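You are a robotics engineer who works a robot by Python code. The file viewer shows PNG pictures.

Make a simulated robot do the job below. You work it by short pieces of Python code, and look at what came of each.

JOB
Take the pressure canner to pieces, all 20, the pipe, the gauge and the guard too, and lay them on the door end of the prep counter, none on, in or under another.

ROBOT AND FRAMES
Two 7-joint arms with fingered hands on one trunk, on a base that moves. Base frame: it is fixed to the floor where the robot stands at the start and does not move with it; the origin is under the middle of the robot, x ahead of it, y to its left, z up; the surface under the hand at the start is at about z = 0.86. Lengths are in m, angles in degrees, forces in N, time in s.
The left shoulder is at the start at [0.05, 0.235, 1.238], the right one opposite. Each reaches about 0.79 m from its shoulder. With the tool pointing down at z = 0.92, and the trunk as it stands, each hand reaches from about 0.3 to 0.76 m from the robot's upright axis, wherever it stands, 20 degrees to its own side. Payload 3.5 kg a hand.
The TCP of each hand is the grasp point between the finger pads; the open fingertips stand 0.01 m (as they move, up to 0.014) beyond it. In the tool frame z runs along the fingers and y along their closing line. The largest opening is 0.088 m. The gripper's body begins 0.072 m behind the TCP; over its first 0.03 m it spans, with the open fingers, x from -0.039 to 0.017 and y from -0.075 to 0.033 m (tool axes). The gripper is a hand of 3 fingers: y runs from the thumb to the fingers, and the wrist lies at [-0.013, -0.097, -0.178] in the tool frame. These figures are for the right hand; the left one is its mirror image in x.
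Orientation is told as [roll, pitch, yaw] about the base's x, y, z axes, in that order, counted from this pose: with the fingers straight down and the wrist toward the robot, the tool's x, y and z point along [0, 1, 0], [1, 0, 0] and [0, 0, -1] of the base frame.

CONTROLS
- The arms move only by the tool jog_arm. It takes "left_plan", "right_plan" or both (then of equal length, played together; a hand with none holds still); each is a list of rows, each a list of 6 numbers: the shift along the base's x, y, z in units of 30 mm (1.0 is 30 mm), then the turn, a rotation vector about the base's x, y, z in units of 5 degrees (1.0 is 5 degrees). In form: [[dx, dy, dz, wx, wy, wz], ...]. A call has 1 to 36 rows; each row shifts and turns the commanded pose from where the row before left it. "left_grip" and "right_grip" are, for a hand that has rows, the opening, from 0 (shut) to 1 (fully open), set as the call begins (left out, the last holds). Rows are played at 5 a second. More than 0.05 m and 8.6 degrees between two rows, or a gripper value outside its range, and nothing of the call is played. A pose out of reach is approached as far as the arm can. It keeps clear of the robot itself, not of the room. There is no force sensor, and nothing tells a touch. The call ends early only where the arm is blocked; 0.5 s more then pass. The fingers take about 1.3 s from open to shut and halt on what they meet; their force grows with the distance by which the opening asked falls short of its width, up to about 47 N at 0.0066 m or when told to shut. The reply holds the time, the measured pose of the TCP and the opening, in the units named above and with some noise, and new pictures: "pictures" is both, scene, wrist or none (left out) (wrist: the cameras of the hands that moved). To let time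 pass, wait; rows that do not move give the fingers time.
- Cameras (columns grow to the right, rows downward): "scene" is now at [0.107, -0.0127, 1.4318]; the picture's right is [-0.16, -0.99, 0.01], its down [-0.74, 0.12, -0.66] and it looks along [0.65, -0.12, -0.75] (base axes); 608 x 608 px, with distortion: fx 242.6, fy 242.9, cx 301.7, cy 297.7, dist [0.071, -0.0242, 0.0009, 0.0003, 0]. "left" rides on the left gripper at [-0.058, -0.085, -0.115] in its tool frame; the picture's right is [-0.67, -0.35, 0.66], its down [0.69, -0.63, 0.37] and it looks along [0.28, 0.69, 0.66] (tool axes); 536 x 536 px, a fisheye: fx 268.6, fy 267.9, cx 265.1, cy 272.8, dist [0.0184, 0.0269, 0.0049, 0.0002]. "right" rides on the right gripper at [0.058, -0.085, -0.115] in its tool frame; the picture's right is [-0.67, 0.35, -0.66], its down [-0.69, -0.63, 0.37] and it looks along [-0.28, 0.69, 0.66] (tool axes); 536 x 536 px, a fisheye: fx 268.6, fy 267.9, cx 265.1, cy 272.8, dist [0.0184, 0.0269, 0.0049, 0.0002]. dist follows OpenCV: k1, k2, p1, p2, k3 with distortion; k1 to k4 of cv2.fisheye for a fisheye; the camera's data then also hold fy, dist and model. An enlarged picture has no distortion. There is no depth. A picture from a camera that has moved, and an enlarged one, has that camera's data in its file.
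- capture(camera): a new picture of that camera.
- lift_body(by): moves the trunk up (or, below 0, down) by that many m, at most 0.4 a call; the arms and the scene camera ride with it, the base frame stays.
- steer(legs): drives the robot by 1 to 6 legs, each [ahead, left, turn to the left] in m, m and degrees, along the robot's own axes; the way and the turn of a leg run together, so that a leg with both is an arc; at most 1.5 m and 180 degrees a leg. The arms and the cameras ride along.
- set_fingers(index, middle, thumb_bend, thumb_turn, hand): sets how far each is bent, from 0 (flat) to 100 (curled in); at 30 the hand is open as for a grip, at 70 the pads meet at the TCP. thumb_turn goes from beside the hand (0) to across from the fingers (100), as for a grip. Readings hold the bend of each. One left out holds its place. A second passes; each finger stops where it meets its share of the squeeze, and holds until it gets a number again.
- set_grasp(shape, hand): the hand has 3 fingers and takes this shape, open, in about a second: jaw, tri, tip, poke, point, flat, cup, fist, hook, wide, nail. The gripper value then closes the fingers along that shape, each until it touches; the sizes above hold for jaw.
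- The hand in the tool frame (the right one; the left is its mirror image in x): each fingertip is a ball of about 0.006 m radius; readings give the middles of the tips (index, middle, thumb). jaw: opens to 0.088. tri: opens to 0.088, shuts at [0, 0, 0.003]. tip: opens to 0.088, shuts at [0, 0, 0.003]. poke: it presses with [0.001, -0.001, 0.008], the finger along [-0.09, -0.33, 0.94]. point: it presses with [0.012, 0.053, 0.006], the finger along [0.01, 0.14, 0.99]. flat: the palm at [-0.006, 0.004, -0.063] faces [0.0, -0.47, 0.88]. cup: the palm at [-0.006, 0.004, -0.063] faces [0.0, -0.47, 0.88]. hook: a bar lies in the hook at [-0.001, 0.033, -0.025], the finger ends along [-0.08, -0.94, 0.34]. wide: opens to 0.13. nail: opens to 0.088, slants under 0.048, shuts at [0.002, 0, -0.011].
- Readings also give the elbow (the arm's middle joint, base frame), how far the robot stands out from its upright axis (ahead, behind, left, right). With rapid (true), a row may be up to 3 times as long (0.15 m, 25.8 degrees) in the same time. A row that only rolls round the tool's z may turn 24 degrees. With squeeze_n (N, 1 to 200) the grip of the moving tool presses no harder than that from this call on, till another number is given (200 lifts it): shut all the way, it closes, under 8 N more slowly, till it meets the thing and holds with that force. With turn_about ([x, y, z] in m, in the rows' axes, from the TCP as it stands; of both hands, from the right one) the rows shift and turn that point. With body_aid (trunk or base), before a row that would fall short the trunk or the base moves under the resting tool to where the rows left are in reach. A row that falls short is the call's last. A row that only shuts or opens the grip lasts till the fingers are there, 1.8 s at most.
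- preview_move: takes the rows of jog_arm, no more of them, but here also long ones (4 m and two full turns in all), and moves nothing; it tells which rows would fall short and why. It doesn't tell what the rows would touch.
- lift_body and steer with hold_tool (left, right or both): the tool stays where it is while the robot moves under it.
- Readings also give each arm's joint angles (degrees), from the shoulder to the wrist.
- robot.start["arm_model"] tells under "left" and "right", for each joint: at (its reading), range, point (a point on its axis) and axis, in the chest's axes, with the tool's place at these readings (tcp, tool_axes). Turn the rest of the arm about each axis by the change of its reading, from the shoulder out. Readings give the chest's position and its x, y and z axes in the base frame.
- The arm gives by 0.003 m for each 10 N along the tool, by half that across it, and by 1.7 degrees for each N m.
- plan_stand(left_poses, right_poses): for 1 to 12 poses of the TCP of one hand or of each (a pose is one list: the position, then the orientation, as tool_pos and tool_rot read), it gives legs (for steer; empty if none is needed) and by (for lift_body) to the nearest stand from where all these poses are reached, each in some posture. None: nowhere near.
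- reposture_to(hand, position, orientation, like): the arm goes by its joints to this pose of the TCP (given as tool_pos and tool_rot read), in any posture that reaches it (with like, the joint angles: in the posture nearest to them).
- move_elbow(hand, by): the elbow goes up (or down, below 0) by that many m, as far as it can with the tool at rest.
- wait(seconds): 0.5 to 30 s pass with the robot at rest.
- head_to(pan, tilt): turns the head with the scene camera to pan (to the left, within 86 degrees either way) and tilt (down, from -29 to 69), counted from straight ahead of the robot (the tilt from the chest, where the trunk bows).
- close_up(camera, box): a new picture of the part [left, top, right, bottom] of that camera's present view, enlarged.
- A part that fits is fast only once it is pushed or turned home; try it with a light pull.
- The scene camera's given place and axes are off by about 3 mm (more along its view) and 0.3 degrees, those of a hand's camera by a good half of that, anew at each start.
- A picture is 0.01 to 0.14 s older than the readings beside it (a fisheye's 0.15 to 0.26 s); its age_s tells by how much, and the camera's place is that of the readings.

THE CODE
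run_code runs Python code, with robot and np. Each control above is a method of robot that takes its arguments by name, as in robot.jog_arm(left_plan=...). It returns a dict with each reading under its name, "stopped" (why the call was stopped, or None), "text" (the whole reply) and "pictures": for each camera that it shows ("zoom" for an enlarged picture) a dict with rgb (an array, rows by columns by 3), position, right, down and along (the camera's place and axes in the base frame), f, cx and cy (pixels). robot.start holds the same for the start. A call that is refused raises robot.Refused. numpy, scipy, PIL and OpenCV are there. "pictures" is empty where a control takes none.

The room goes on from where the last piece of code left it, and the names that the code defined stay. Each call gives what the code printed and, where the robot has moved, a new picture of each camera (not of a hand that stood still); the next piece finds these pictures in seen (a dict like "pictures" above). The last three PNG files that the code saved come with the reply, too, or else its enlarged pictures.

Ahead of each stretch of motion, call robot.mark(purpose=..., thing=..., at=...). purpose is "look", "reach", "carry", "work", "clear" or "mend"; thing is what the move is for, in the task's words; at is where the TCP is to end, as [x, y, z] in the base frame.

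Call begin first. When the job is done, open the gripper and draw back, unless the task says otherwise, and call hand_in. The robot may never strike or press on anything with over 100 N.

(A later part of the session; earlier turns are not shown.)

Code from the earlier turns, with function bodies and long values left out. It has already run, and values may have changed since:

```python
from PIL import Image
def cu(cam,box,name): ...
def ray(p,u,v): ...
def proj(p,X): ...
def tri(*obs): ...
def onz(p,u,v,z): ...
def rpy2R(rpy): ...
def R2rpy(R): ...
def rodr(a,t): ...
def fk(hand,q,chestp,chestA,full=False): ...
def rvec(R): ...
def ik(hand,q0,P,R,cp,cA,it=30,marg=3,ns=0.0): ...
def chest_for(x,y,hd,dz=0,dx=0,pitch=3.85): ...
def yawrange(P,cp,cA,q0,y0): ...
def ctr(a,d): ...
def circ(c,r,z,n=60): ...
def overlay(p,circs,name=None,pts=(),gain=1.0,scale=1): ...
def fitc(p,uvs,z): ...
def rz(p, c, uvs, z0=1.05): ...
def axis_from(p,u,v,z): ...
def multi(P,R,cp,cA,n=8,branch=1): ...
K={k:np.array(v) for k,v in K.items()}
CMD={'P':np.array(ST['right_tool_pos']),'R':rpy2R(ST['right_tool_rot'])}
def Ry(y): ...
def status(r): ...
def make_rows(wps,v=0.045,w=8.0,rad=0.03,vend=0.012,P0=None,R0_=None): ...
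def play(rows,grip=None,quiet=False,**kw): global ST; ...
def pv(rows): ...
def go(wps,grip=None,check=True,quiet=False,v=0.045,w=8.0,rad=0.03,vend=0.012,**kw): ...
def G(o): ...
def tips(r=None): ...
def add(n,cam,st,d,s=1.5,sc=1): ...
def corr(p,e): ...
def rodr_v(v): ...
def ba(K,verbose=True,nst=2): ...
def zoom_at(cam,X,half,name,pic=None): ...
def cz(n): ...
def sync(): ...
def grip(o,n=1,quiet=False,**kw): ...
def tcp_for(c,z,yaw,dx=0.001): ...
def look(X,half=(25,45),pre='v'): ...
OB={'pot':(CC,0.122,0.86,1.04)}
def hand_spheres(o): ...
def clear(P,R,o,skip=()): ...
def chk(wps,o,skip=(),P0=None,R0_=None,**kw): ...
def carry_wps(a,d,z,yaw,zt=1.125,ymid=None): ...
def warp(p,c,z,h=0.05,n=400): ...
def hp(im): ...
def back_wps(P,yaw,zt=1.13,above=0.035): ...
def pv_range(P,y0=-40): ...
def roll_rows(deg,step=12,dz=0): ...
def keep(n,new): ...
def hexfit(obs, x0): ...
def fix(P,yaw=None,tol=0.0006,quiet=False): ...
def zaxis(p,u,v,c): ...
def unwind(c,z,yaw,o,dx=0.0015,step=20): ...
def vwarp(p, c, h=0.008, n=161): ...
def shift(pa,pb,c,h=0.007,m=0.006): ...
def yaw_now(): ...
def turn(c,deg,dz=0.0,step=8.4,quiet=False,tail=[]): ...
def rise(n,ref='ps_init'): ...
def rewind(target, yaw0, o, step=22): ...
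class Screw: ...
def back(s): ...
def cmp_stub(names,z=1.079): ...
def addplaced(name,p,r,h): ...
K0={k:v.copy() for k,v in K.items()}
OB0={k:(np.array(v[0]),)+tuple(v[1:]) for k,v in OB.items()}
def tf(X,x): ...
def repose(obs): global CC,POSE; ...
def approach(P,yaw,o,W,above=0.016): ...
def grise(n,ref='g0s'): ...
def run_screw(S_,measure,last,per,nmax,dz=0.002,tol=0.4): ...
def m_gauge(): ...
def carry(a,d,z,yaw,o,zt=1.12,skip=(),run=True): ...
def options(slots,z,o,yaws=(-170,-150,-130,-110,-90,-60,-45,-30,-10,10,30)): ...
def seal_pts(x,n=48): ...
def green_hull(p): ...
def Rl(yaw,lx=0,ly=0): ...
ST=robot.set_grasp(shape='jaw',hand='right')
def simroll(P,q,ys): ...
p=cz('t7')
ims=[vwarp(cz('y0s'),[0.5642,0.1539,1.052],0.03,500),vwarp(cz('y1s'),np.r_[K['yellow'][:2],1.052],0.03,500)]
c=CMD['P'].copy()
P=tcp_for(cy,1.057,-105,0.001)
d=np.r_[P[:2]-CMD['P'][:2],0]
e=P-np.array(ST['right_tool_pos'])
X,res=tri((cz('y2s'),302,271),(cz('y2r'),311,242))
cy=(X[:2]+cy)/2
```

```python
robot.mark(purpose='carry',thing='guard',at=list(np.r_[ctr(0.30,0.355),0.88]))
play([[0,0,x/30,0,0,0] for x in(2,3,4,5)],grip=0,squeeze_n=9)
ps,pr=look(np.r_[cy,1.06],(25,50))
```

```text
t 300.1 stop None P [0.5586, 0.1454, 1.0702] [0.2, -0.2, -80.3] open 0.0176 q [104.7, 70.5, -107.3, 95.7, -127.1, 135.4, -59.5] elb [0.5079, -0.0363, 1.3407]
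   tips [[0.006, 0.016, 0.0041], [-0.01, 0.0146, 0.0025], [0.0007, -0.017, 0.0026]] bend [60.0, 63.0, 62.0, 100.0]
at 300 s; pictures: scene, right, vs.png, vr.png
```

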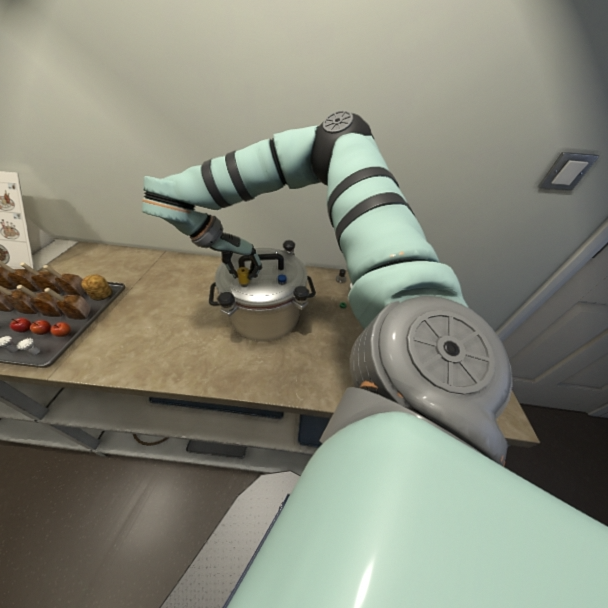

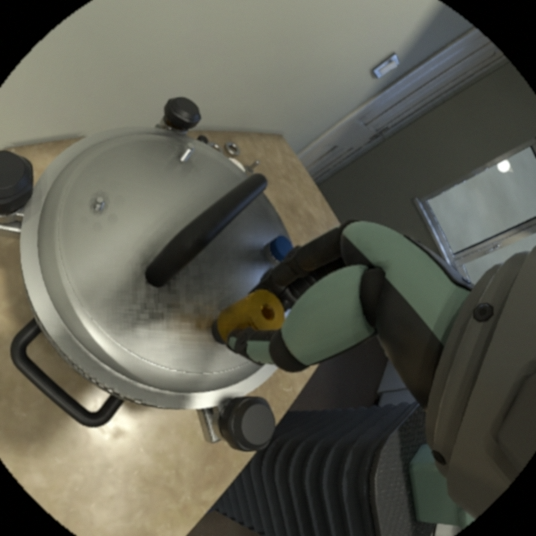

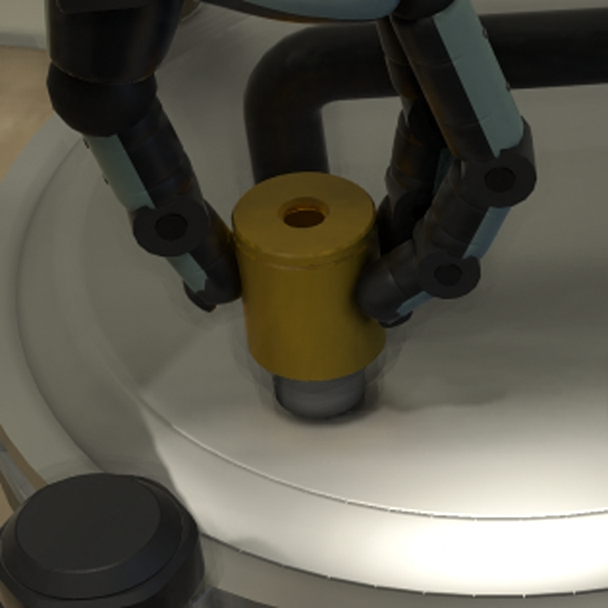

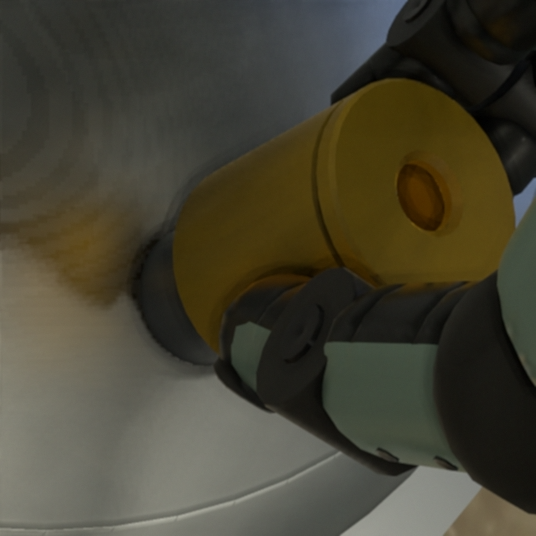

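```python
play([[0,0,x/30,0,0,0] for x in(4,7,9,10,8,4)])
ps,pr=look(np.r_[cy,1.07],(28,55))
```

```text
t 301.7 stop None P [0.5578, 0.1463, 1.1136] [0.1, -0.2, -80.3] open 0.0176 q [112.4, 71.1, -111.1, 94.8, -127.3, 140.5, -65.6] elb [0.4943, -0.0387, 1.3656]
   tips [[0.0062, 0.0148, 0.0041], [-0.009, 0.0157, 0.0031], [-0.001, -0.0168, 0.0031]] bend [61.0, 62.0, 63.0, 100.0]
at 302 s; pictures: scene, right, vs.png, vr.png
```

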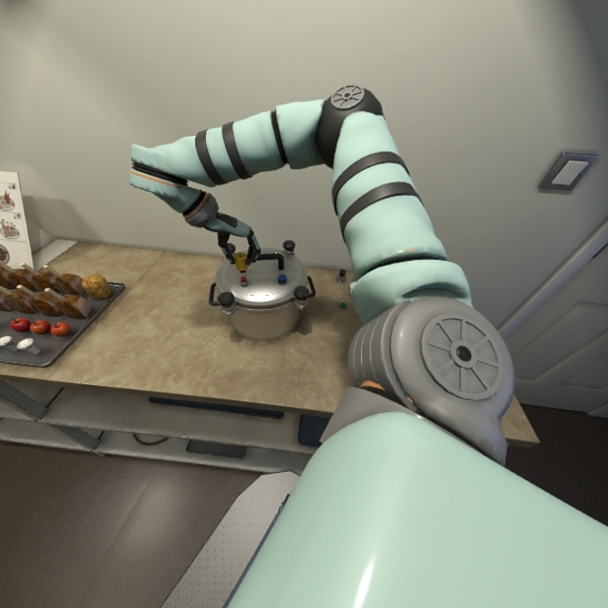

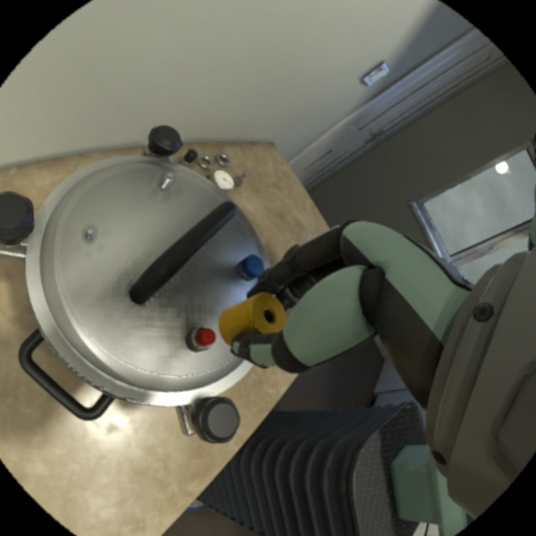

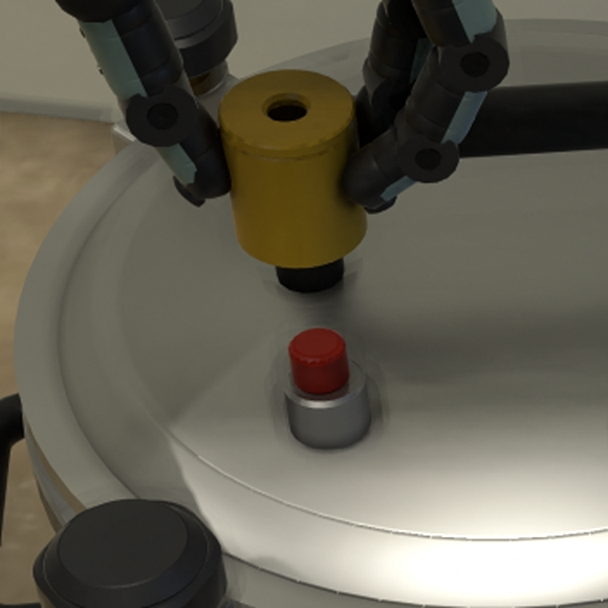

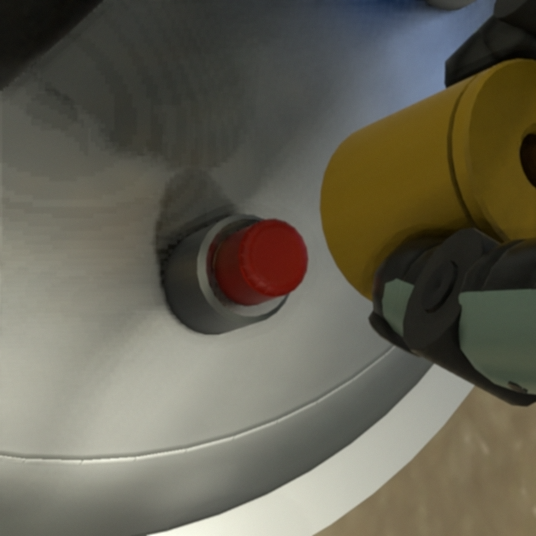

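```python
keep('vs','pin_s');keep('vr','pin_r')
X,res=tri((cz('pin_s'),318,343),(cz('pin_r'),275,258));print('pin top',X,res,K['yellow']);PIN=X.copy()
print('head',rz(cz('pin_s'),X,[(289,346),(347,345),(318,365),(318,327)],1.06),'head bottom',rz(cz('pin_s'),X,[(293,378),(349,377),(322,396)],1.05))
print('boss top',rz(cz('pin_s'),X,[(284,382),(365,378),(324,406)],1.05),'boss bottom',rz(cz('pin_s'),X,[(290,422),(371,418),(330,449)],1.04))
OB.pop('guard');OB['pin']=(X[:2],0.009,1.03,X[2]);OB0['pin']=(K0['yellow'][:2],0.009,1.03,X[2])
options([(0.43,0.41),(0.44,0.42),(0.475,0.47),(0.30,0.355),(0.355,0.345)],0.88,0.04)
```

```text
pin top [0.5594 0.1468 1.0612] [0.6008 0.6008] [0.5588 0.1471 1.069 ]
head (array([0.0064, 1.0601]), np.float64(0.0008)) head bottom (array([0.0063, 1.0513]), np.float64(0.0011))
boss top (array([0.0088, 1.0503]), np.float64(0.0004)) boss bottom (array([0.009 , 1.0379]), np.float64(0.0005))
(0.43, 0.41) [(10, 0.011, 0.027)]
(0.44, 0.42) [(10, 0.007, 0.021)]
(0.475, 0.47) []
(0.3, 0.355) [(-170, 0.011, 0.014), (-150, 0.02, 0.02), (-130, 0.024, 0.027), (-110, 0.029, 0.03), (-90, 0.036, 0.038), (-60, 0.021, 0.049), (-45, 0.013, 0.045), (-30, 0.008, 0.043)]
(0.355, 0.345) [(-150, 0.005, 0.018), (-130, 0.015, 0.022), (-110, 0.019, 0.03), (-90, 0.02, 0.023), (-60, 0.021, 0.026), (-45, 0.013, 0.025), (-30, 0.006, 0.032)]
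at 302 s; pictures: scene
```

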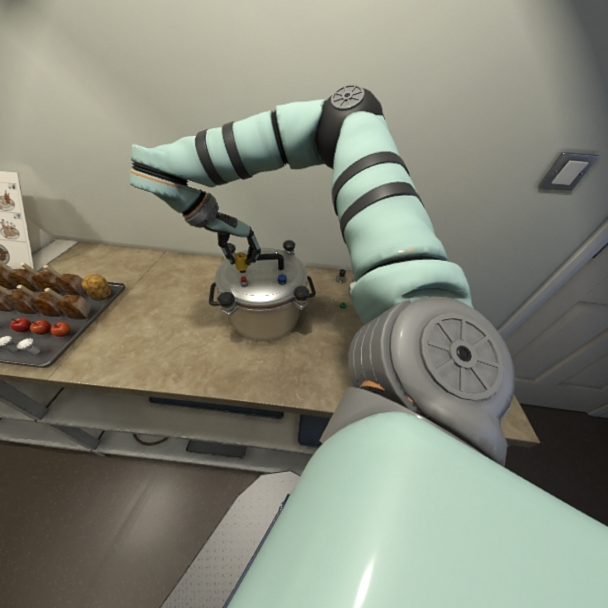

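```python
robot.mark(purpose='carry',thing='guard',at=list(np.r_[ctr(0.435,0.41),0.88]))
p=carry(0.435,0.41,0.8805,10,0.028,zt=1.145)
assert ST['right_opening']>0.012
robot.mark(purpose='clear',thing='guard',at=list(CMD['P']+[0,0,0.07]))
grip(0.038)
addplaced('guard',p,0.014,0.031)
_=look(CMD['P'],(25,0),'u')
def back_to(P,yaw,o,zt=1.125,skip=(),above=0.016,ymid=None):
    c=CMD['P'].copy();u=(P[:2]-c[:2])/np.linalg.norm(P[:2]-c[:2]);y0=R2rpy(CMD['R'])[2]
    W=[(c+[0,0,0.08],None),(np.r_[c[:2]+u*0.04,zt-0.015],y0+(yaw-y0)*0.3 if ymid is None else ymid),(np.r_[P[:2],zt],yaw),(P,yaw)]
    assert chk(W,o,skip,rad=0.022)>0.002
    approach(P,yaw,o,W,above)
P=tcp_for(PIN,1.0585,-75,0.0018)
robot.mark(purpose='reach',thing='red pin',at=list(P))
back_to(P,-75,0.036,skip=('pin','p_guard'))
_=look(P,(20,45))
```

```text
rows 19 fingers (0.016, 'p_weight', 18) body (0.023, 'pothandle12', 18) | every row is in reach
   released: [(np.float64(0.011103624019175928), 'p_weight'), (np.float64(0.023343381919834934), 'pothandle12')]
t 306.2 stop None P [0.7267, -0.1316, 0.8813] [-0.3, 0.2, 9.9] open 0.018 q [63.6, 104.4, -118.0, 90.2, -156.8, 15.0, -74.7] elb [0.4729, -0.2295, 1.2902]
   tips [[0.0037, 0.0152, 0.0043], [-0.009, 0.0157, 0.0031], [-0.001, -0.0168, 0.0031]] bend [62.0, 62.0, 61.0, 100.0]
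t 308.2 stop None P [0.7273, -0.1316, 0.8801] [-0.3, 0.4, 10.0] open 0.0344 q [63.7, 104.2, -118.0, 90.0, -156.5, 15.0, -74.9] elb [0.4729, -0.2295, 1.2902]
   tips [[0.0053, 0.0255, 0.0044], [-0.0081, 0.0235, 0.002], [-0.0004, -0.0272, 0.0031]] bend [52.0, 53.0, 54.0, 100.0]
rows 16 fingers (0.009, 'pot', 15) body (0.027, 'pothandle12', 0) | every row is in reach
t 313.4 stop None P [0.5599, 0.1473, 1.0593] [0.0, 0.1, -74.9] open 0.0336 q [98.0, 71.5, -99.3, 97.6, -136.0, 139.1, -65.0] elb [0.508, -0.0406, 1.3206]
   tips [[0.0056, 0.0236, 0.0041], [-0.0081, 0.0235, 0.002], [-0.0005, -0.0248, 0.003]] bend [53.0, 54.0, 55.0, 100.0]
   error mm [ 1.2 -0.  -0.8]
at 313 s; pictures: scene, right, us.png, vs.png, vr.png
```

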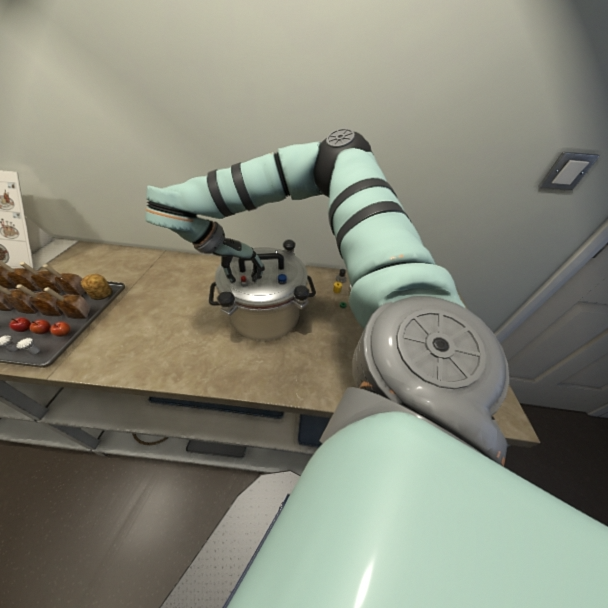

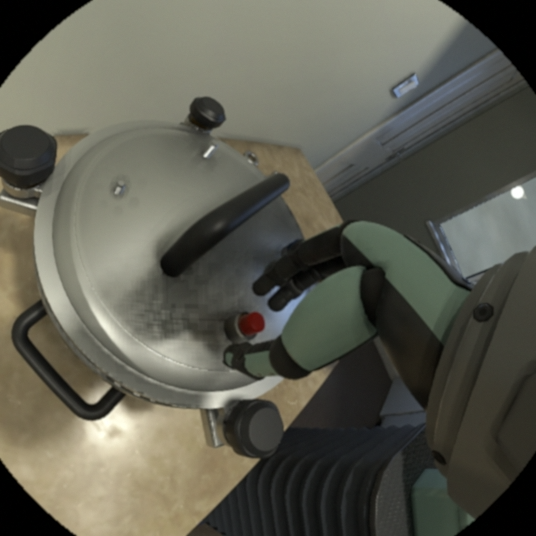

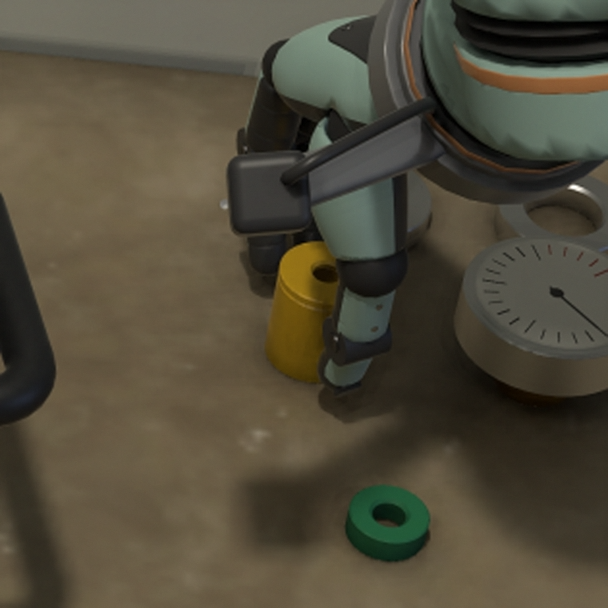

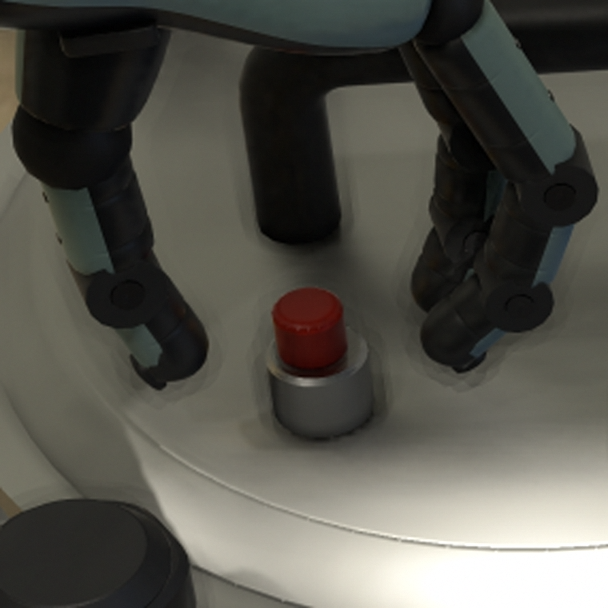

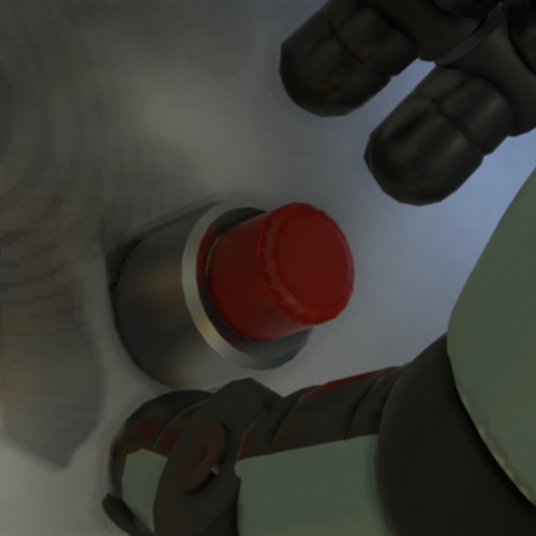

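```python
grip(0,squeeze_n=8)
robot.mark(purpose='carry',thing='red pin',at=list(np.r_[ctr(0.40,0.29),0.882]))
play([[0,0,x/30,0,0,0] for x in(2,4,6,8,10,10,6)])
_=look(np.r_[PIN[:2],1.075],(25,50))
```

```text
t 314.9 stop None P [0.559, 0.1489, 1.0593] [0.0, 0.1, -74.9] open 0.0002 q [98.2, 71.5, -99.5, 97.4, -136.0, 139.2, -65.3] elb [0.5094, -0.0412, 1.3197]
   tips [[0.0052, 0.006, 0.0026], [-0.0096, 0.006, 0.0027], [0.0017, -0.0069, 0.0024]] bend [70.0, 70.0, 70.0, 100.0]
t 316.6 stop None P [0.5615, 0.1489, 1.1041] [0.0, 0.1, -74.9] open 0.0001 q [107.3, 72.2, -105.0, 96.7, -134.0, 142.4, -70.1] elb [0.5005, -0.0434, 1.3528]
   tips [[0.0049, 0.0024, 0.0036], [-0.01, 0.0064, 0.0033], [0.0011, -0.0016, 0.0023]] bend [71.0, 70.0, 70.0, 100.0]
at 317 s; pictures: scene, right, vs.png, vr.png
```

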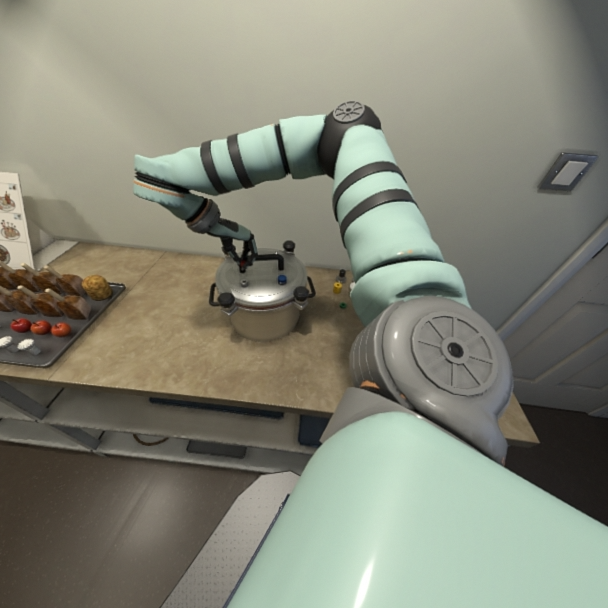

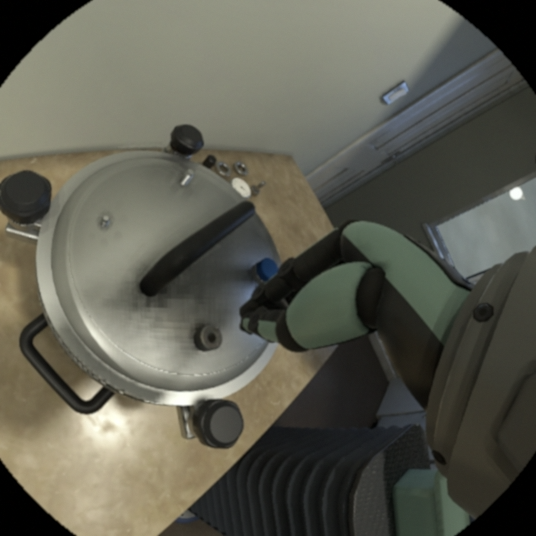

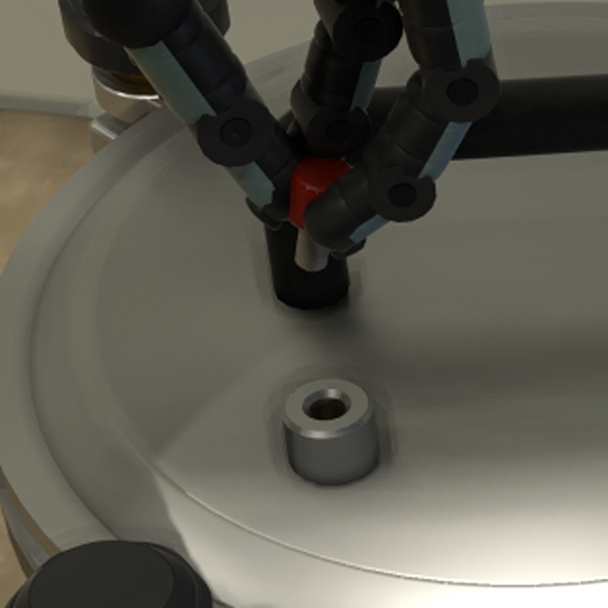

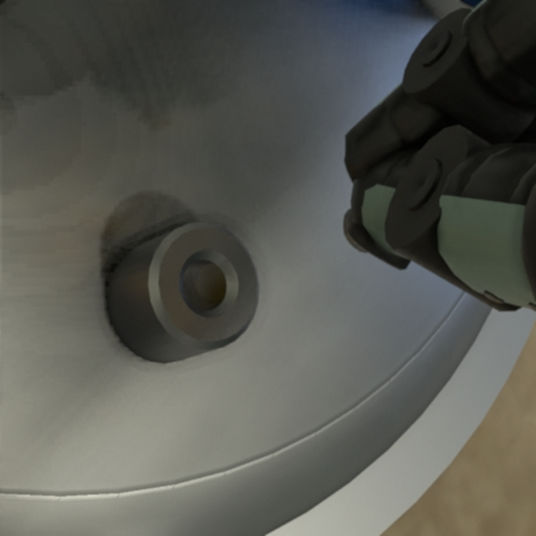

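```python
P_=np.array(ST['right_tool_pos'])
ps=zoom_at('scene',P_-[0,0,0.003],10,'z1');pr=zoom_at('right',P_,40,'z2')
overlay(ps,[],'z1',tips(),gain=1.8);overlay(pr,[],'z2',tips(),gain=2)
```

```text
at 317 s; pictures: z1.png, z2.png
```

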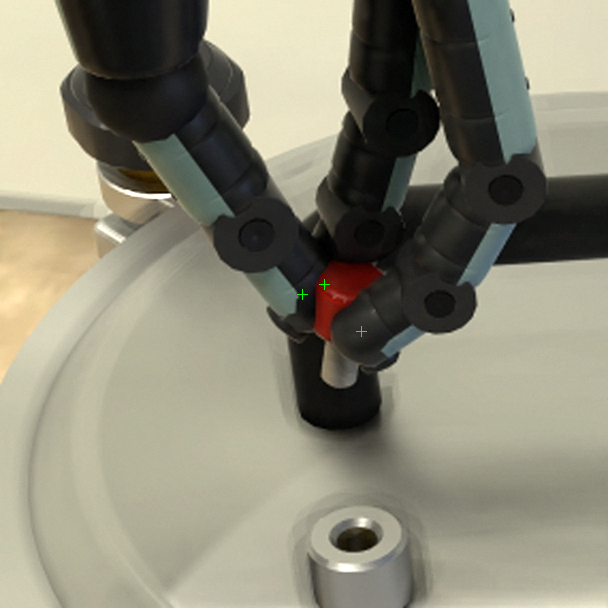

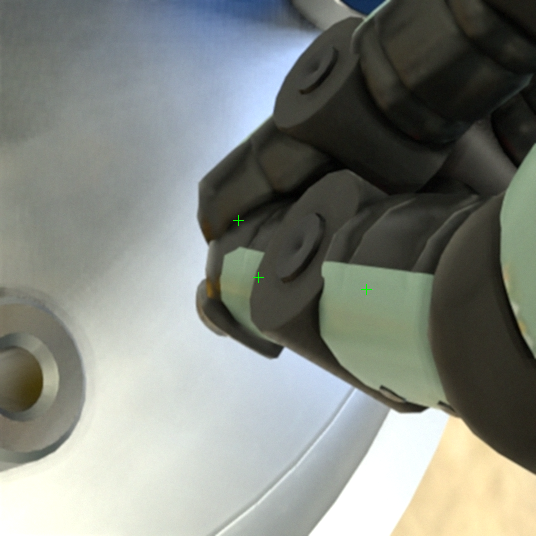

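```python
OB['pin']=(PIN[:2],0.009,1.03,1.05);OB0['pin']=(K0['yellow'][:2],0.009,1.03,1.05)
options([(0.42,0.28),(0.41,0.27),(0.43,0.23),(0.45,0.18),(0.48,0.12),(0.24,0.27)],0.878,0.03)
```

```text
(0.42, 0.28) [(-170, 0.03, 0.025)]
(0.41, 0.27) [(-170, 0.037, 0.031)]
(0.43, 0.23) []
(0.45, 0.18) []
(0.48, 0.12) []
(0.24, 0.27) [(-170, 0.104, 0.084), (-150, 0.106, 0.077), (-130, 0.112, 0.073), (-110, 0.121, 0.084), (-90, 0.131, 0.097)]
at 317 s; pictures: scene
```

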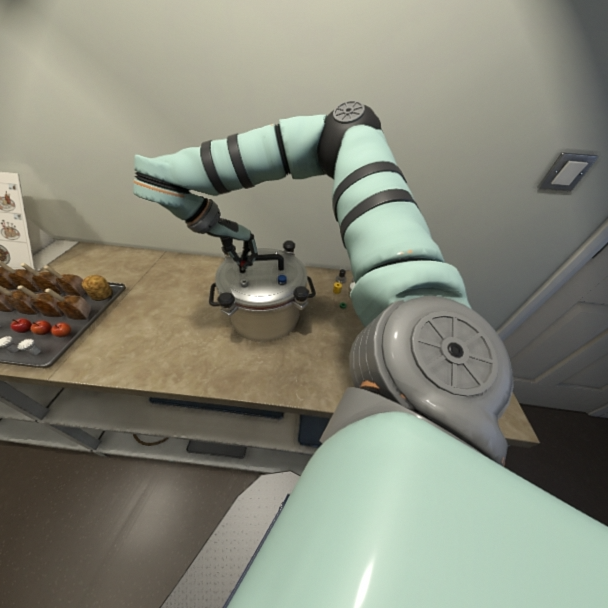

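```python
cpin=np.array(ST['right_tool_pos'])+Ry(-75)@np.array([-0.004,0.002,0])
print(zaxis(cz('z1'),352,277,cpin),zaxis(cz('z1'),340,378,cpin),ST['right_tool_pos'])
sync();p=ctr(0.415,0.275);c=CMD['P'].copy();z=0.8825
W=[(np.r_[c[:2]+(p-c[:2])*0.3,1.115],-100),(np.r_[p+[0,-0.005],1.09],-165),(np.r_[p,z+0.07],-172),(np.r_[p,z],-172)]
assert chk(W,0.015,v=0.032,w=6)>0.008
go(W,v=0.032,w=6,vend=0.005)
_=look(CMD['P'],(20,45))
```

```text
(np.float64(1.1078), array([ 0.9, -4.5])) (np.float64(1.0872), array([ 0. , -0.2])) [0.5615, 0.1489, 1.1041]
rows 23 fingers (0.037, 'lidhandle1', 0) body (0.032, 'pothandle13', 22) | every row is in reach
t 322.3 stop None P [0.5887, -0.1323, 0.8842] [0.1, 0.1, -172.0] open 0.0001 q [71.7, 93.8, -122.9, 77.9, -67.0, 88.9, -12.0] elb [0.5021, -0.1827, 1.2728]
   tips [[0.0053, 0.0017, 0.0023], [-0.0082, 0.0061, 0.0043], [0.0011, -0.0016, 0.0023]] bend [71.0, 70.0, 70.0, 100.0]
at 322 s; pictures: scene, right, vs.png, vr.png
```

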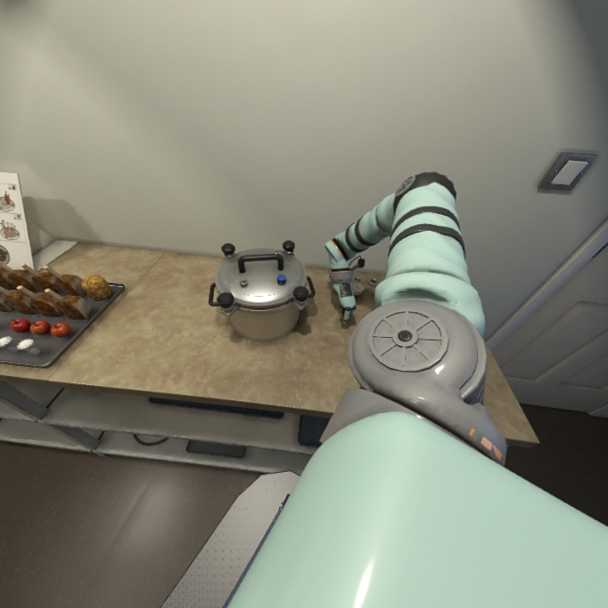

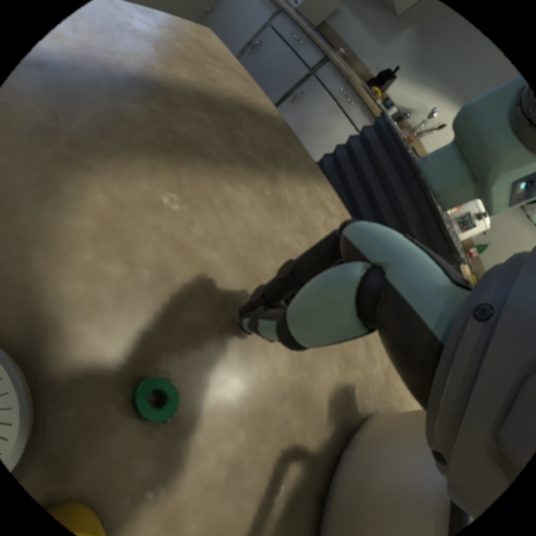

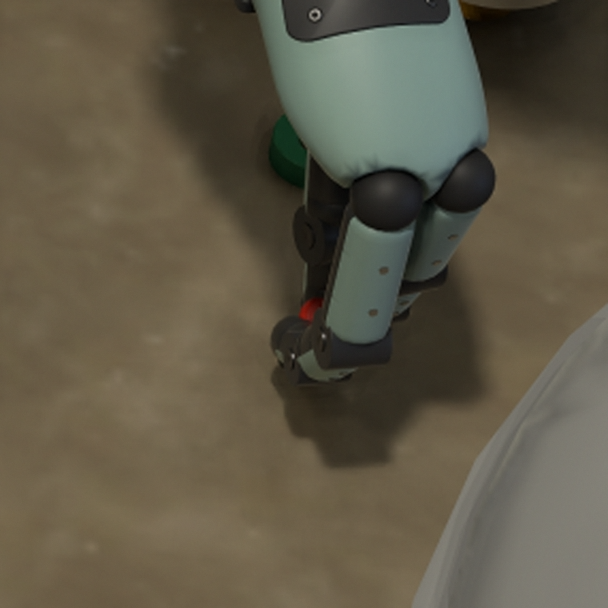

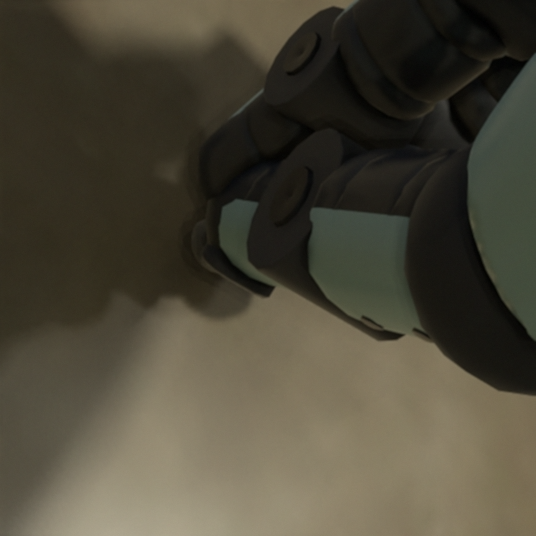

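```python
play([[0,0,-0.003/0.03,0,0,0],[0,0,-0.002/0.03,0,0,0]],quiet=True)
robot.mark(purpose='clear',thing='red pin',at=list(CMD['P']+[0,0,0.07]))
grip(0.04)
_=look(CMD['P']-[0,0,0.008],(20,45))
```

```text
t 324.9 stop None P [0.5876, -0.1327, 0.8773] [0.1, 0.1, -172.0] open 0.0491 q [70.7, 93.1, -122.8, 77.3, -66.2, 88.2, -12.2] elb [0.5002, -0.1782, 1.2694]
   tips [[0.0041, 0.0373, 0.0003], [-0.0089, 0.0349, 0.0014], [-0.0001, -0.027, 0.0021]] bend [44.0, 44.0, 51.0, 100.0]
at 325 s; pictures: scene, right, vs.png, vr.png
```

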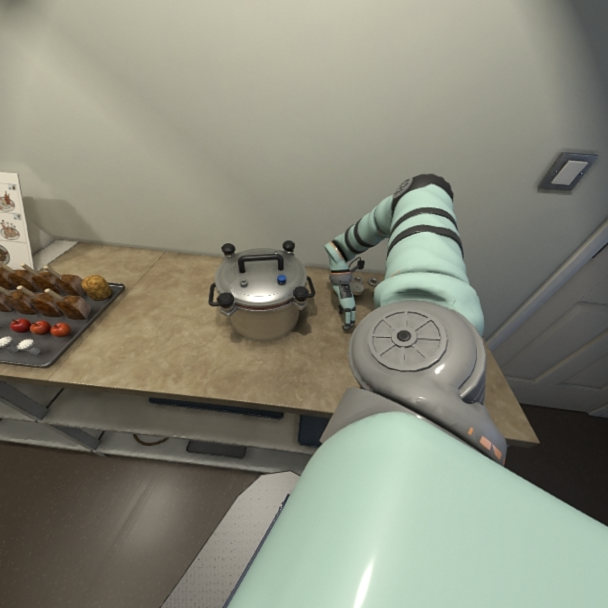

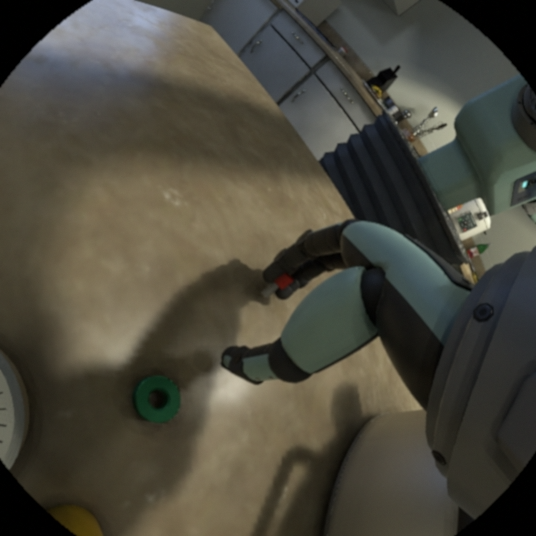

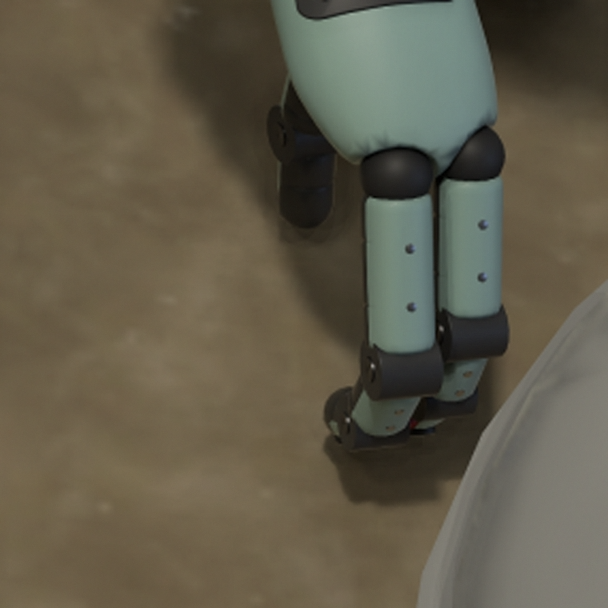

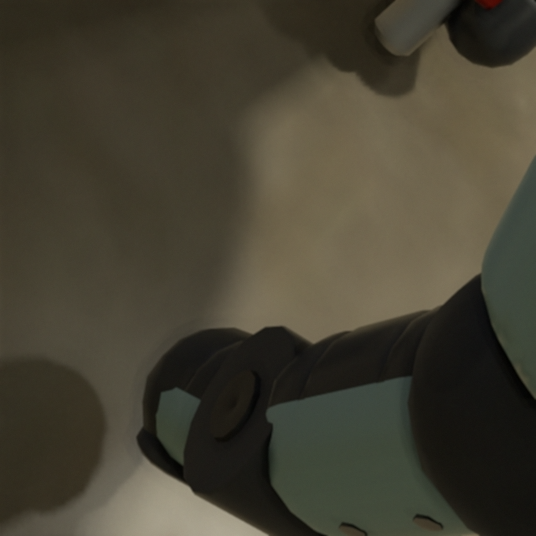

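```python
robot.mark(purpose='clear',thing='red pin',at=list(CMD['P']))
ST=robot.set_fingers(middle=66,hand='right');status(ST)
_=look(CMD['P']+Ry(-172)@np.array([0,0.025,0.008]),(20,55))
```

```text
t 326.4 stop None P [0.5876, -0.1327, 0.8773] [0.1, 0.1, -172.0] open 0.0354 q [70.7, 93.1, -122.8, 77.3, -66.2, 88.2, -12.2] elb [0.5002, -0.1782, 1.2694]
   tips [[0.0043, 0.0245, 0.004], [-0.011, 0.0249, 0.0045], [0.0008, -0.0257, 0.0013]] bend [53.0, 52.0, 51.0, 100.0]
at 326 s; pictures: scene, right, vs.png, vr.png
```

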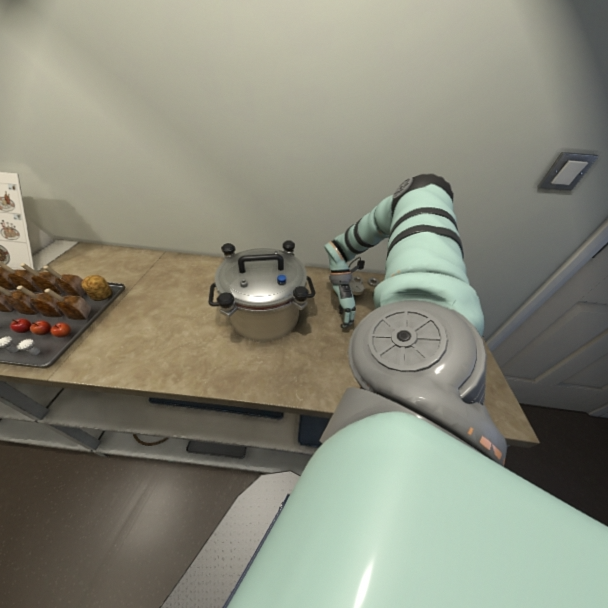

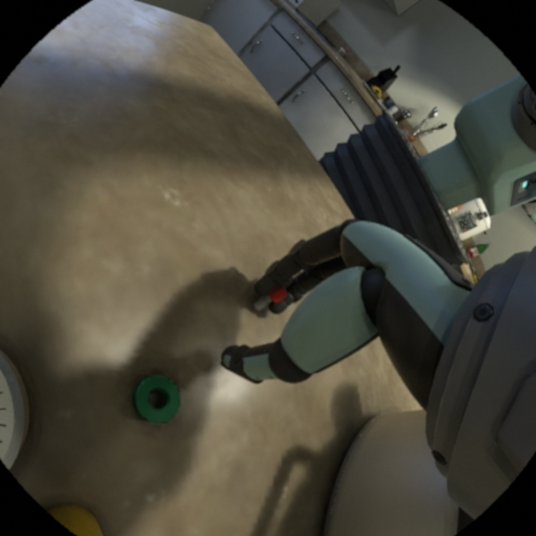

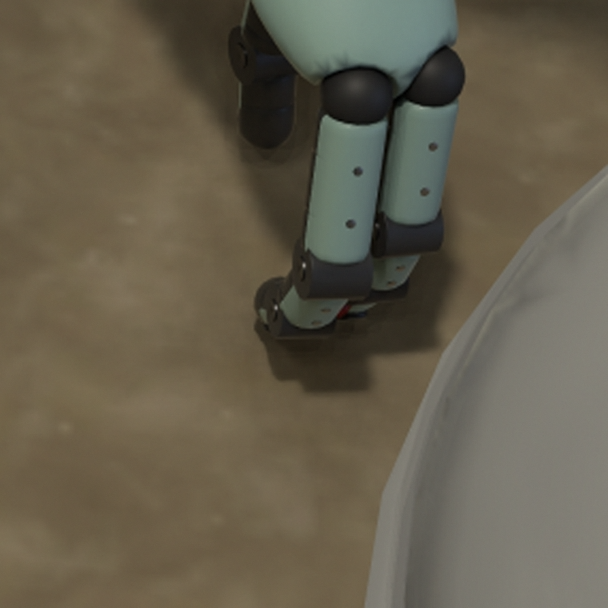

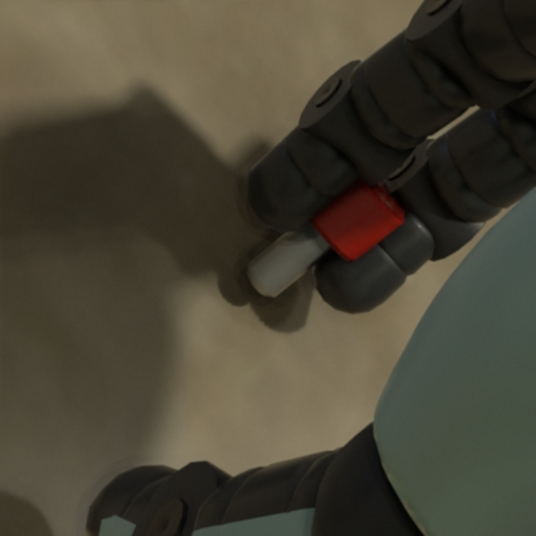

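```python
ST=robot.set_fingers(index=28,middle=60,hand='right');status(ST)
_=look(CMD['P']+Ry(-172)@np.array([0,0.025,0.008]),(20,55))
```

```text
t 327.7 stop None P [0.5876, -0.1327, 0.8773] [0.1, 0.1, -172.0] open 0.0489 q [70.7, 93.1, -122.8, 77.3, -66.2, 88.2, -12.2] elb [0.5002, -0.1782, 1.2694]
   tips [[0.0035, 0.0383, 0.0045], [-0.009, 0.0165, 0.0041], [0.0009, -0.0274, 0.0019]] bend [41.0, 59.0, 51.0, 100.0]
at 328 s; pictures: scene, right, vs.png, vr.png
```

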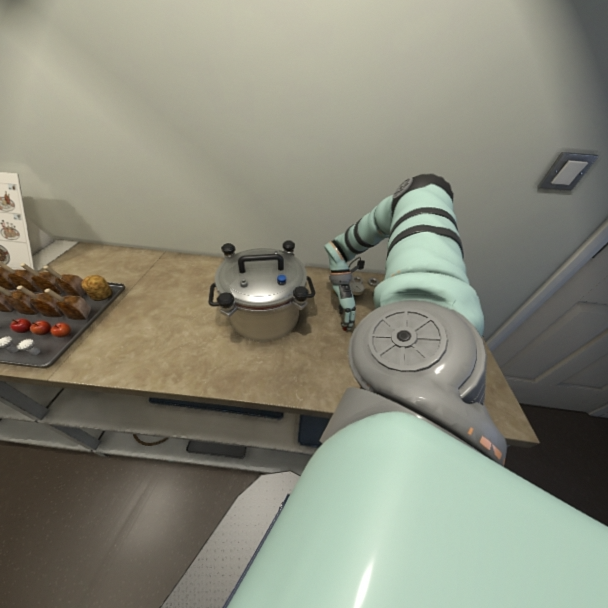

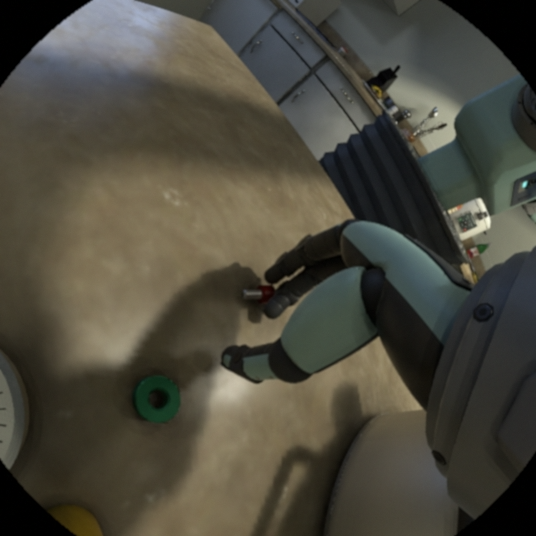

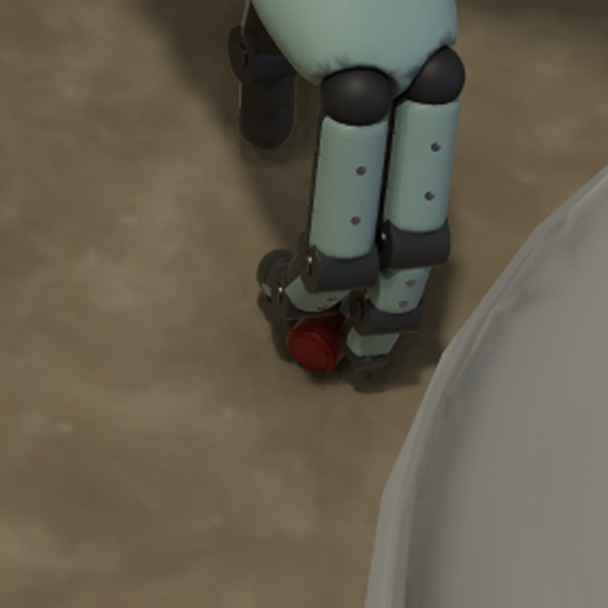

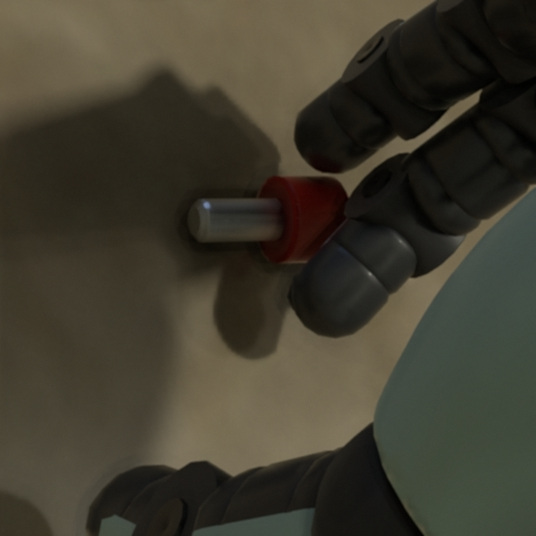

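```python
sync()
go([(CMD['P']+[0,0,0.05],None)],v=0.02,quiet=True)
ps,pr=look(np.r_[0.56,-0.138,0.867],(20,45),'u')
addplaced('pin',np.array([0.562,-0.136]),0.016,0.013)
cb=K['blue'][:2].copy();P=tcp_for(cb,1.0518,-80,0.0015)
c=CMD['P'].copy()
W=[(np.array([0.59,-0.13,1.08]),-150),(np.array([0.578,-0.01,1.115]),-100),(np.r_[P[:2],1.105],-80),(P,-80)]
chk(W,0.036,('plug','pot'),rad=0.022);print(cb)
```

```text
rows 16 fingers (0.016, 'kNR', 15) body (0.033, 'lidhandle5', 15) | every row is in reach
[0.5714 0.0564]
at 329 s; pictures: scene, right, us.png, ur.png
```

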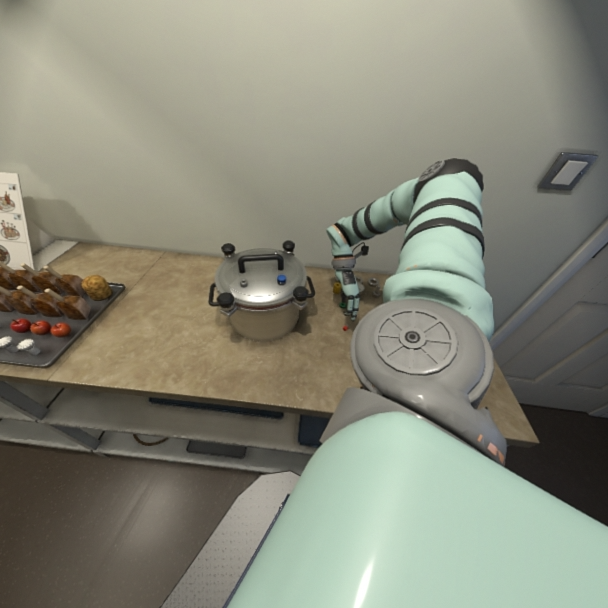

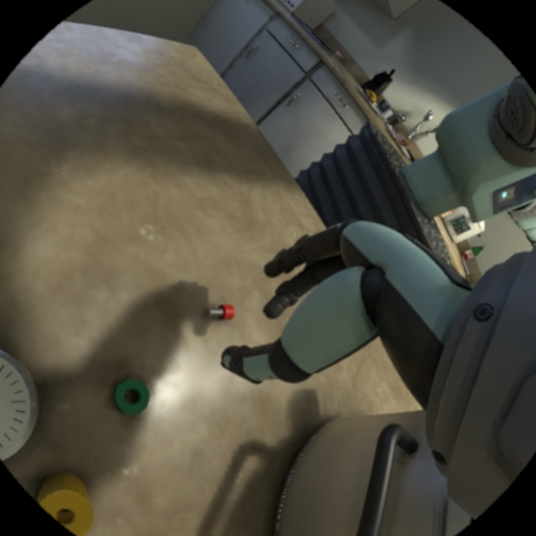

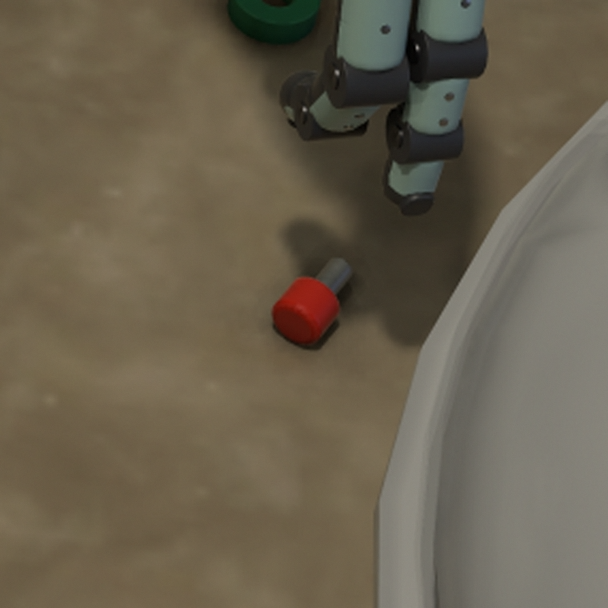

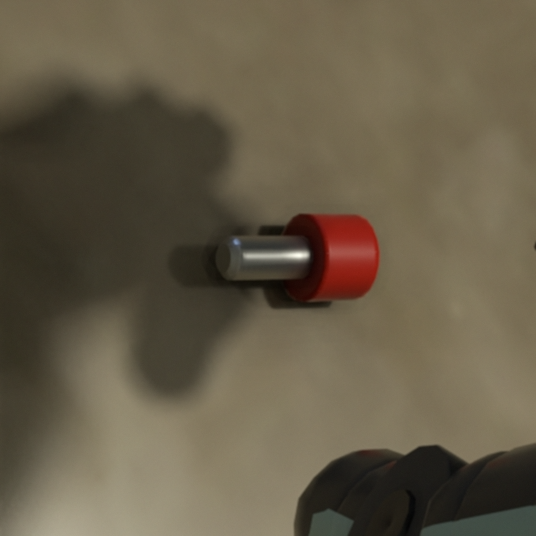

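```python
robot.mark(purpose='reach',thing='blue plug',at=list(P))
approach(P,-80,0.036,W)
ps,pr=look(np.r_[cb,1.05],(20,45));print(tips())
overlay(pr,[(cb,0.0115,1.0528),(cb,0.0115,1.045)],'vr',tips(),gain=1.3)
```

```text
t 333.4 stop None P [0.5731, 0.0563, 1.0533] [-0.3, 0.3, -80.0] open 0.0363 q [100.3, 86.6, -106.6, 108.2, -133.0, 132.6, -60.5] elb [0.5023, -0.12, 1.3297]
   tips [[0.0047, 0.0234, 0.0042], [-0.0096, 0.0242, 0.0026], [-0.0003, -0.0246, 0.0025]] bend [53.0, 54.0, 52.0, 100.0]
   error mm [-0.2  0.4 -1.5]
[[0.5818 0.0341 1.049 ]
 [0.5678 0.0308 1.0506]
 [0.5685 0.0805 1.0509]]
at 333 s; pictures: scene, right, vs.png, vr.png
```

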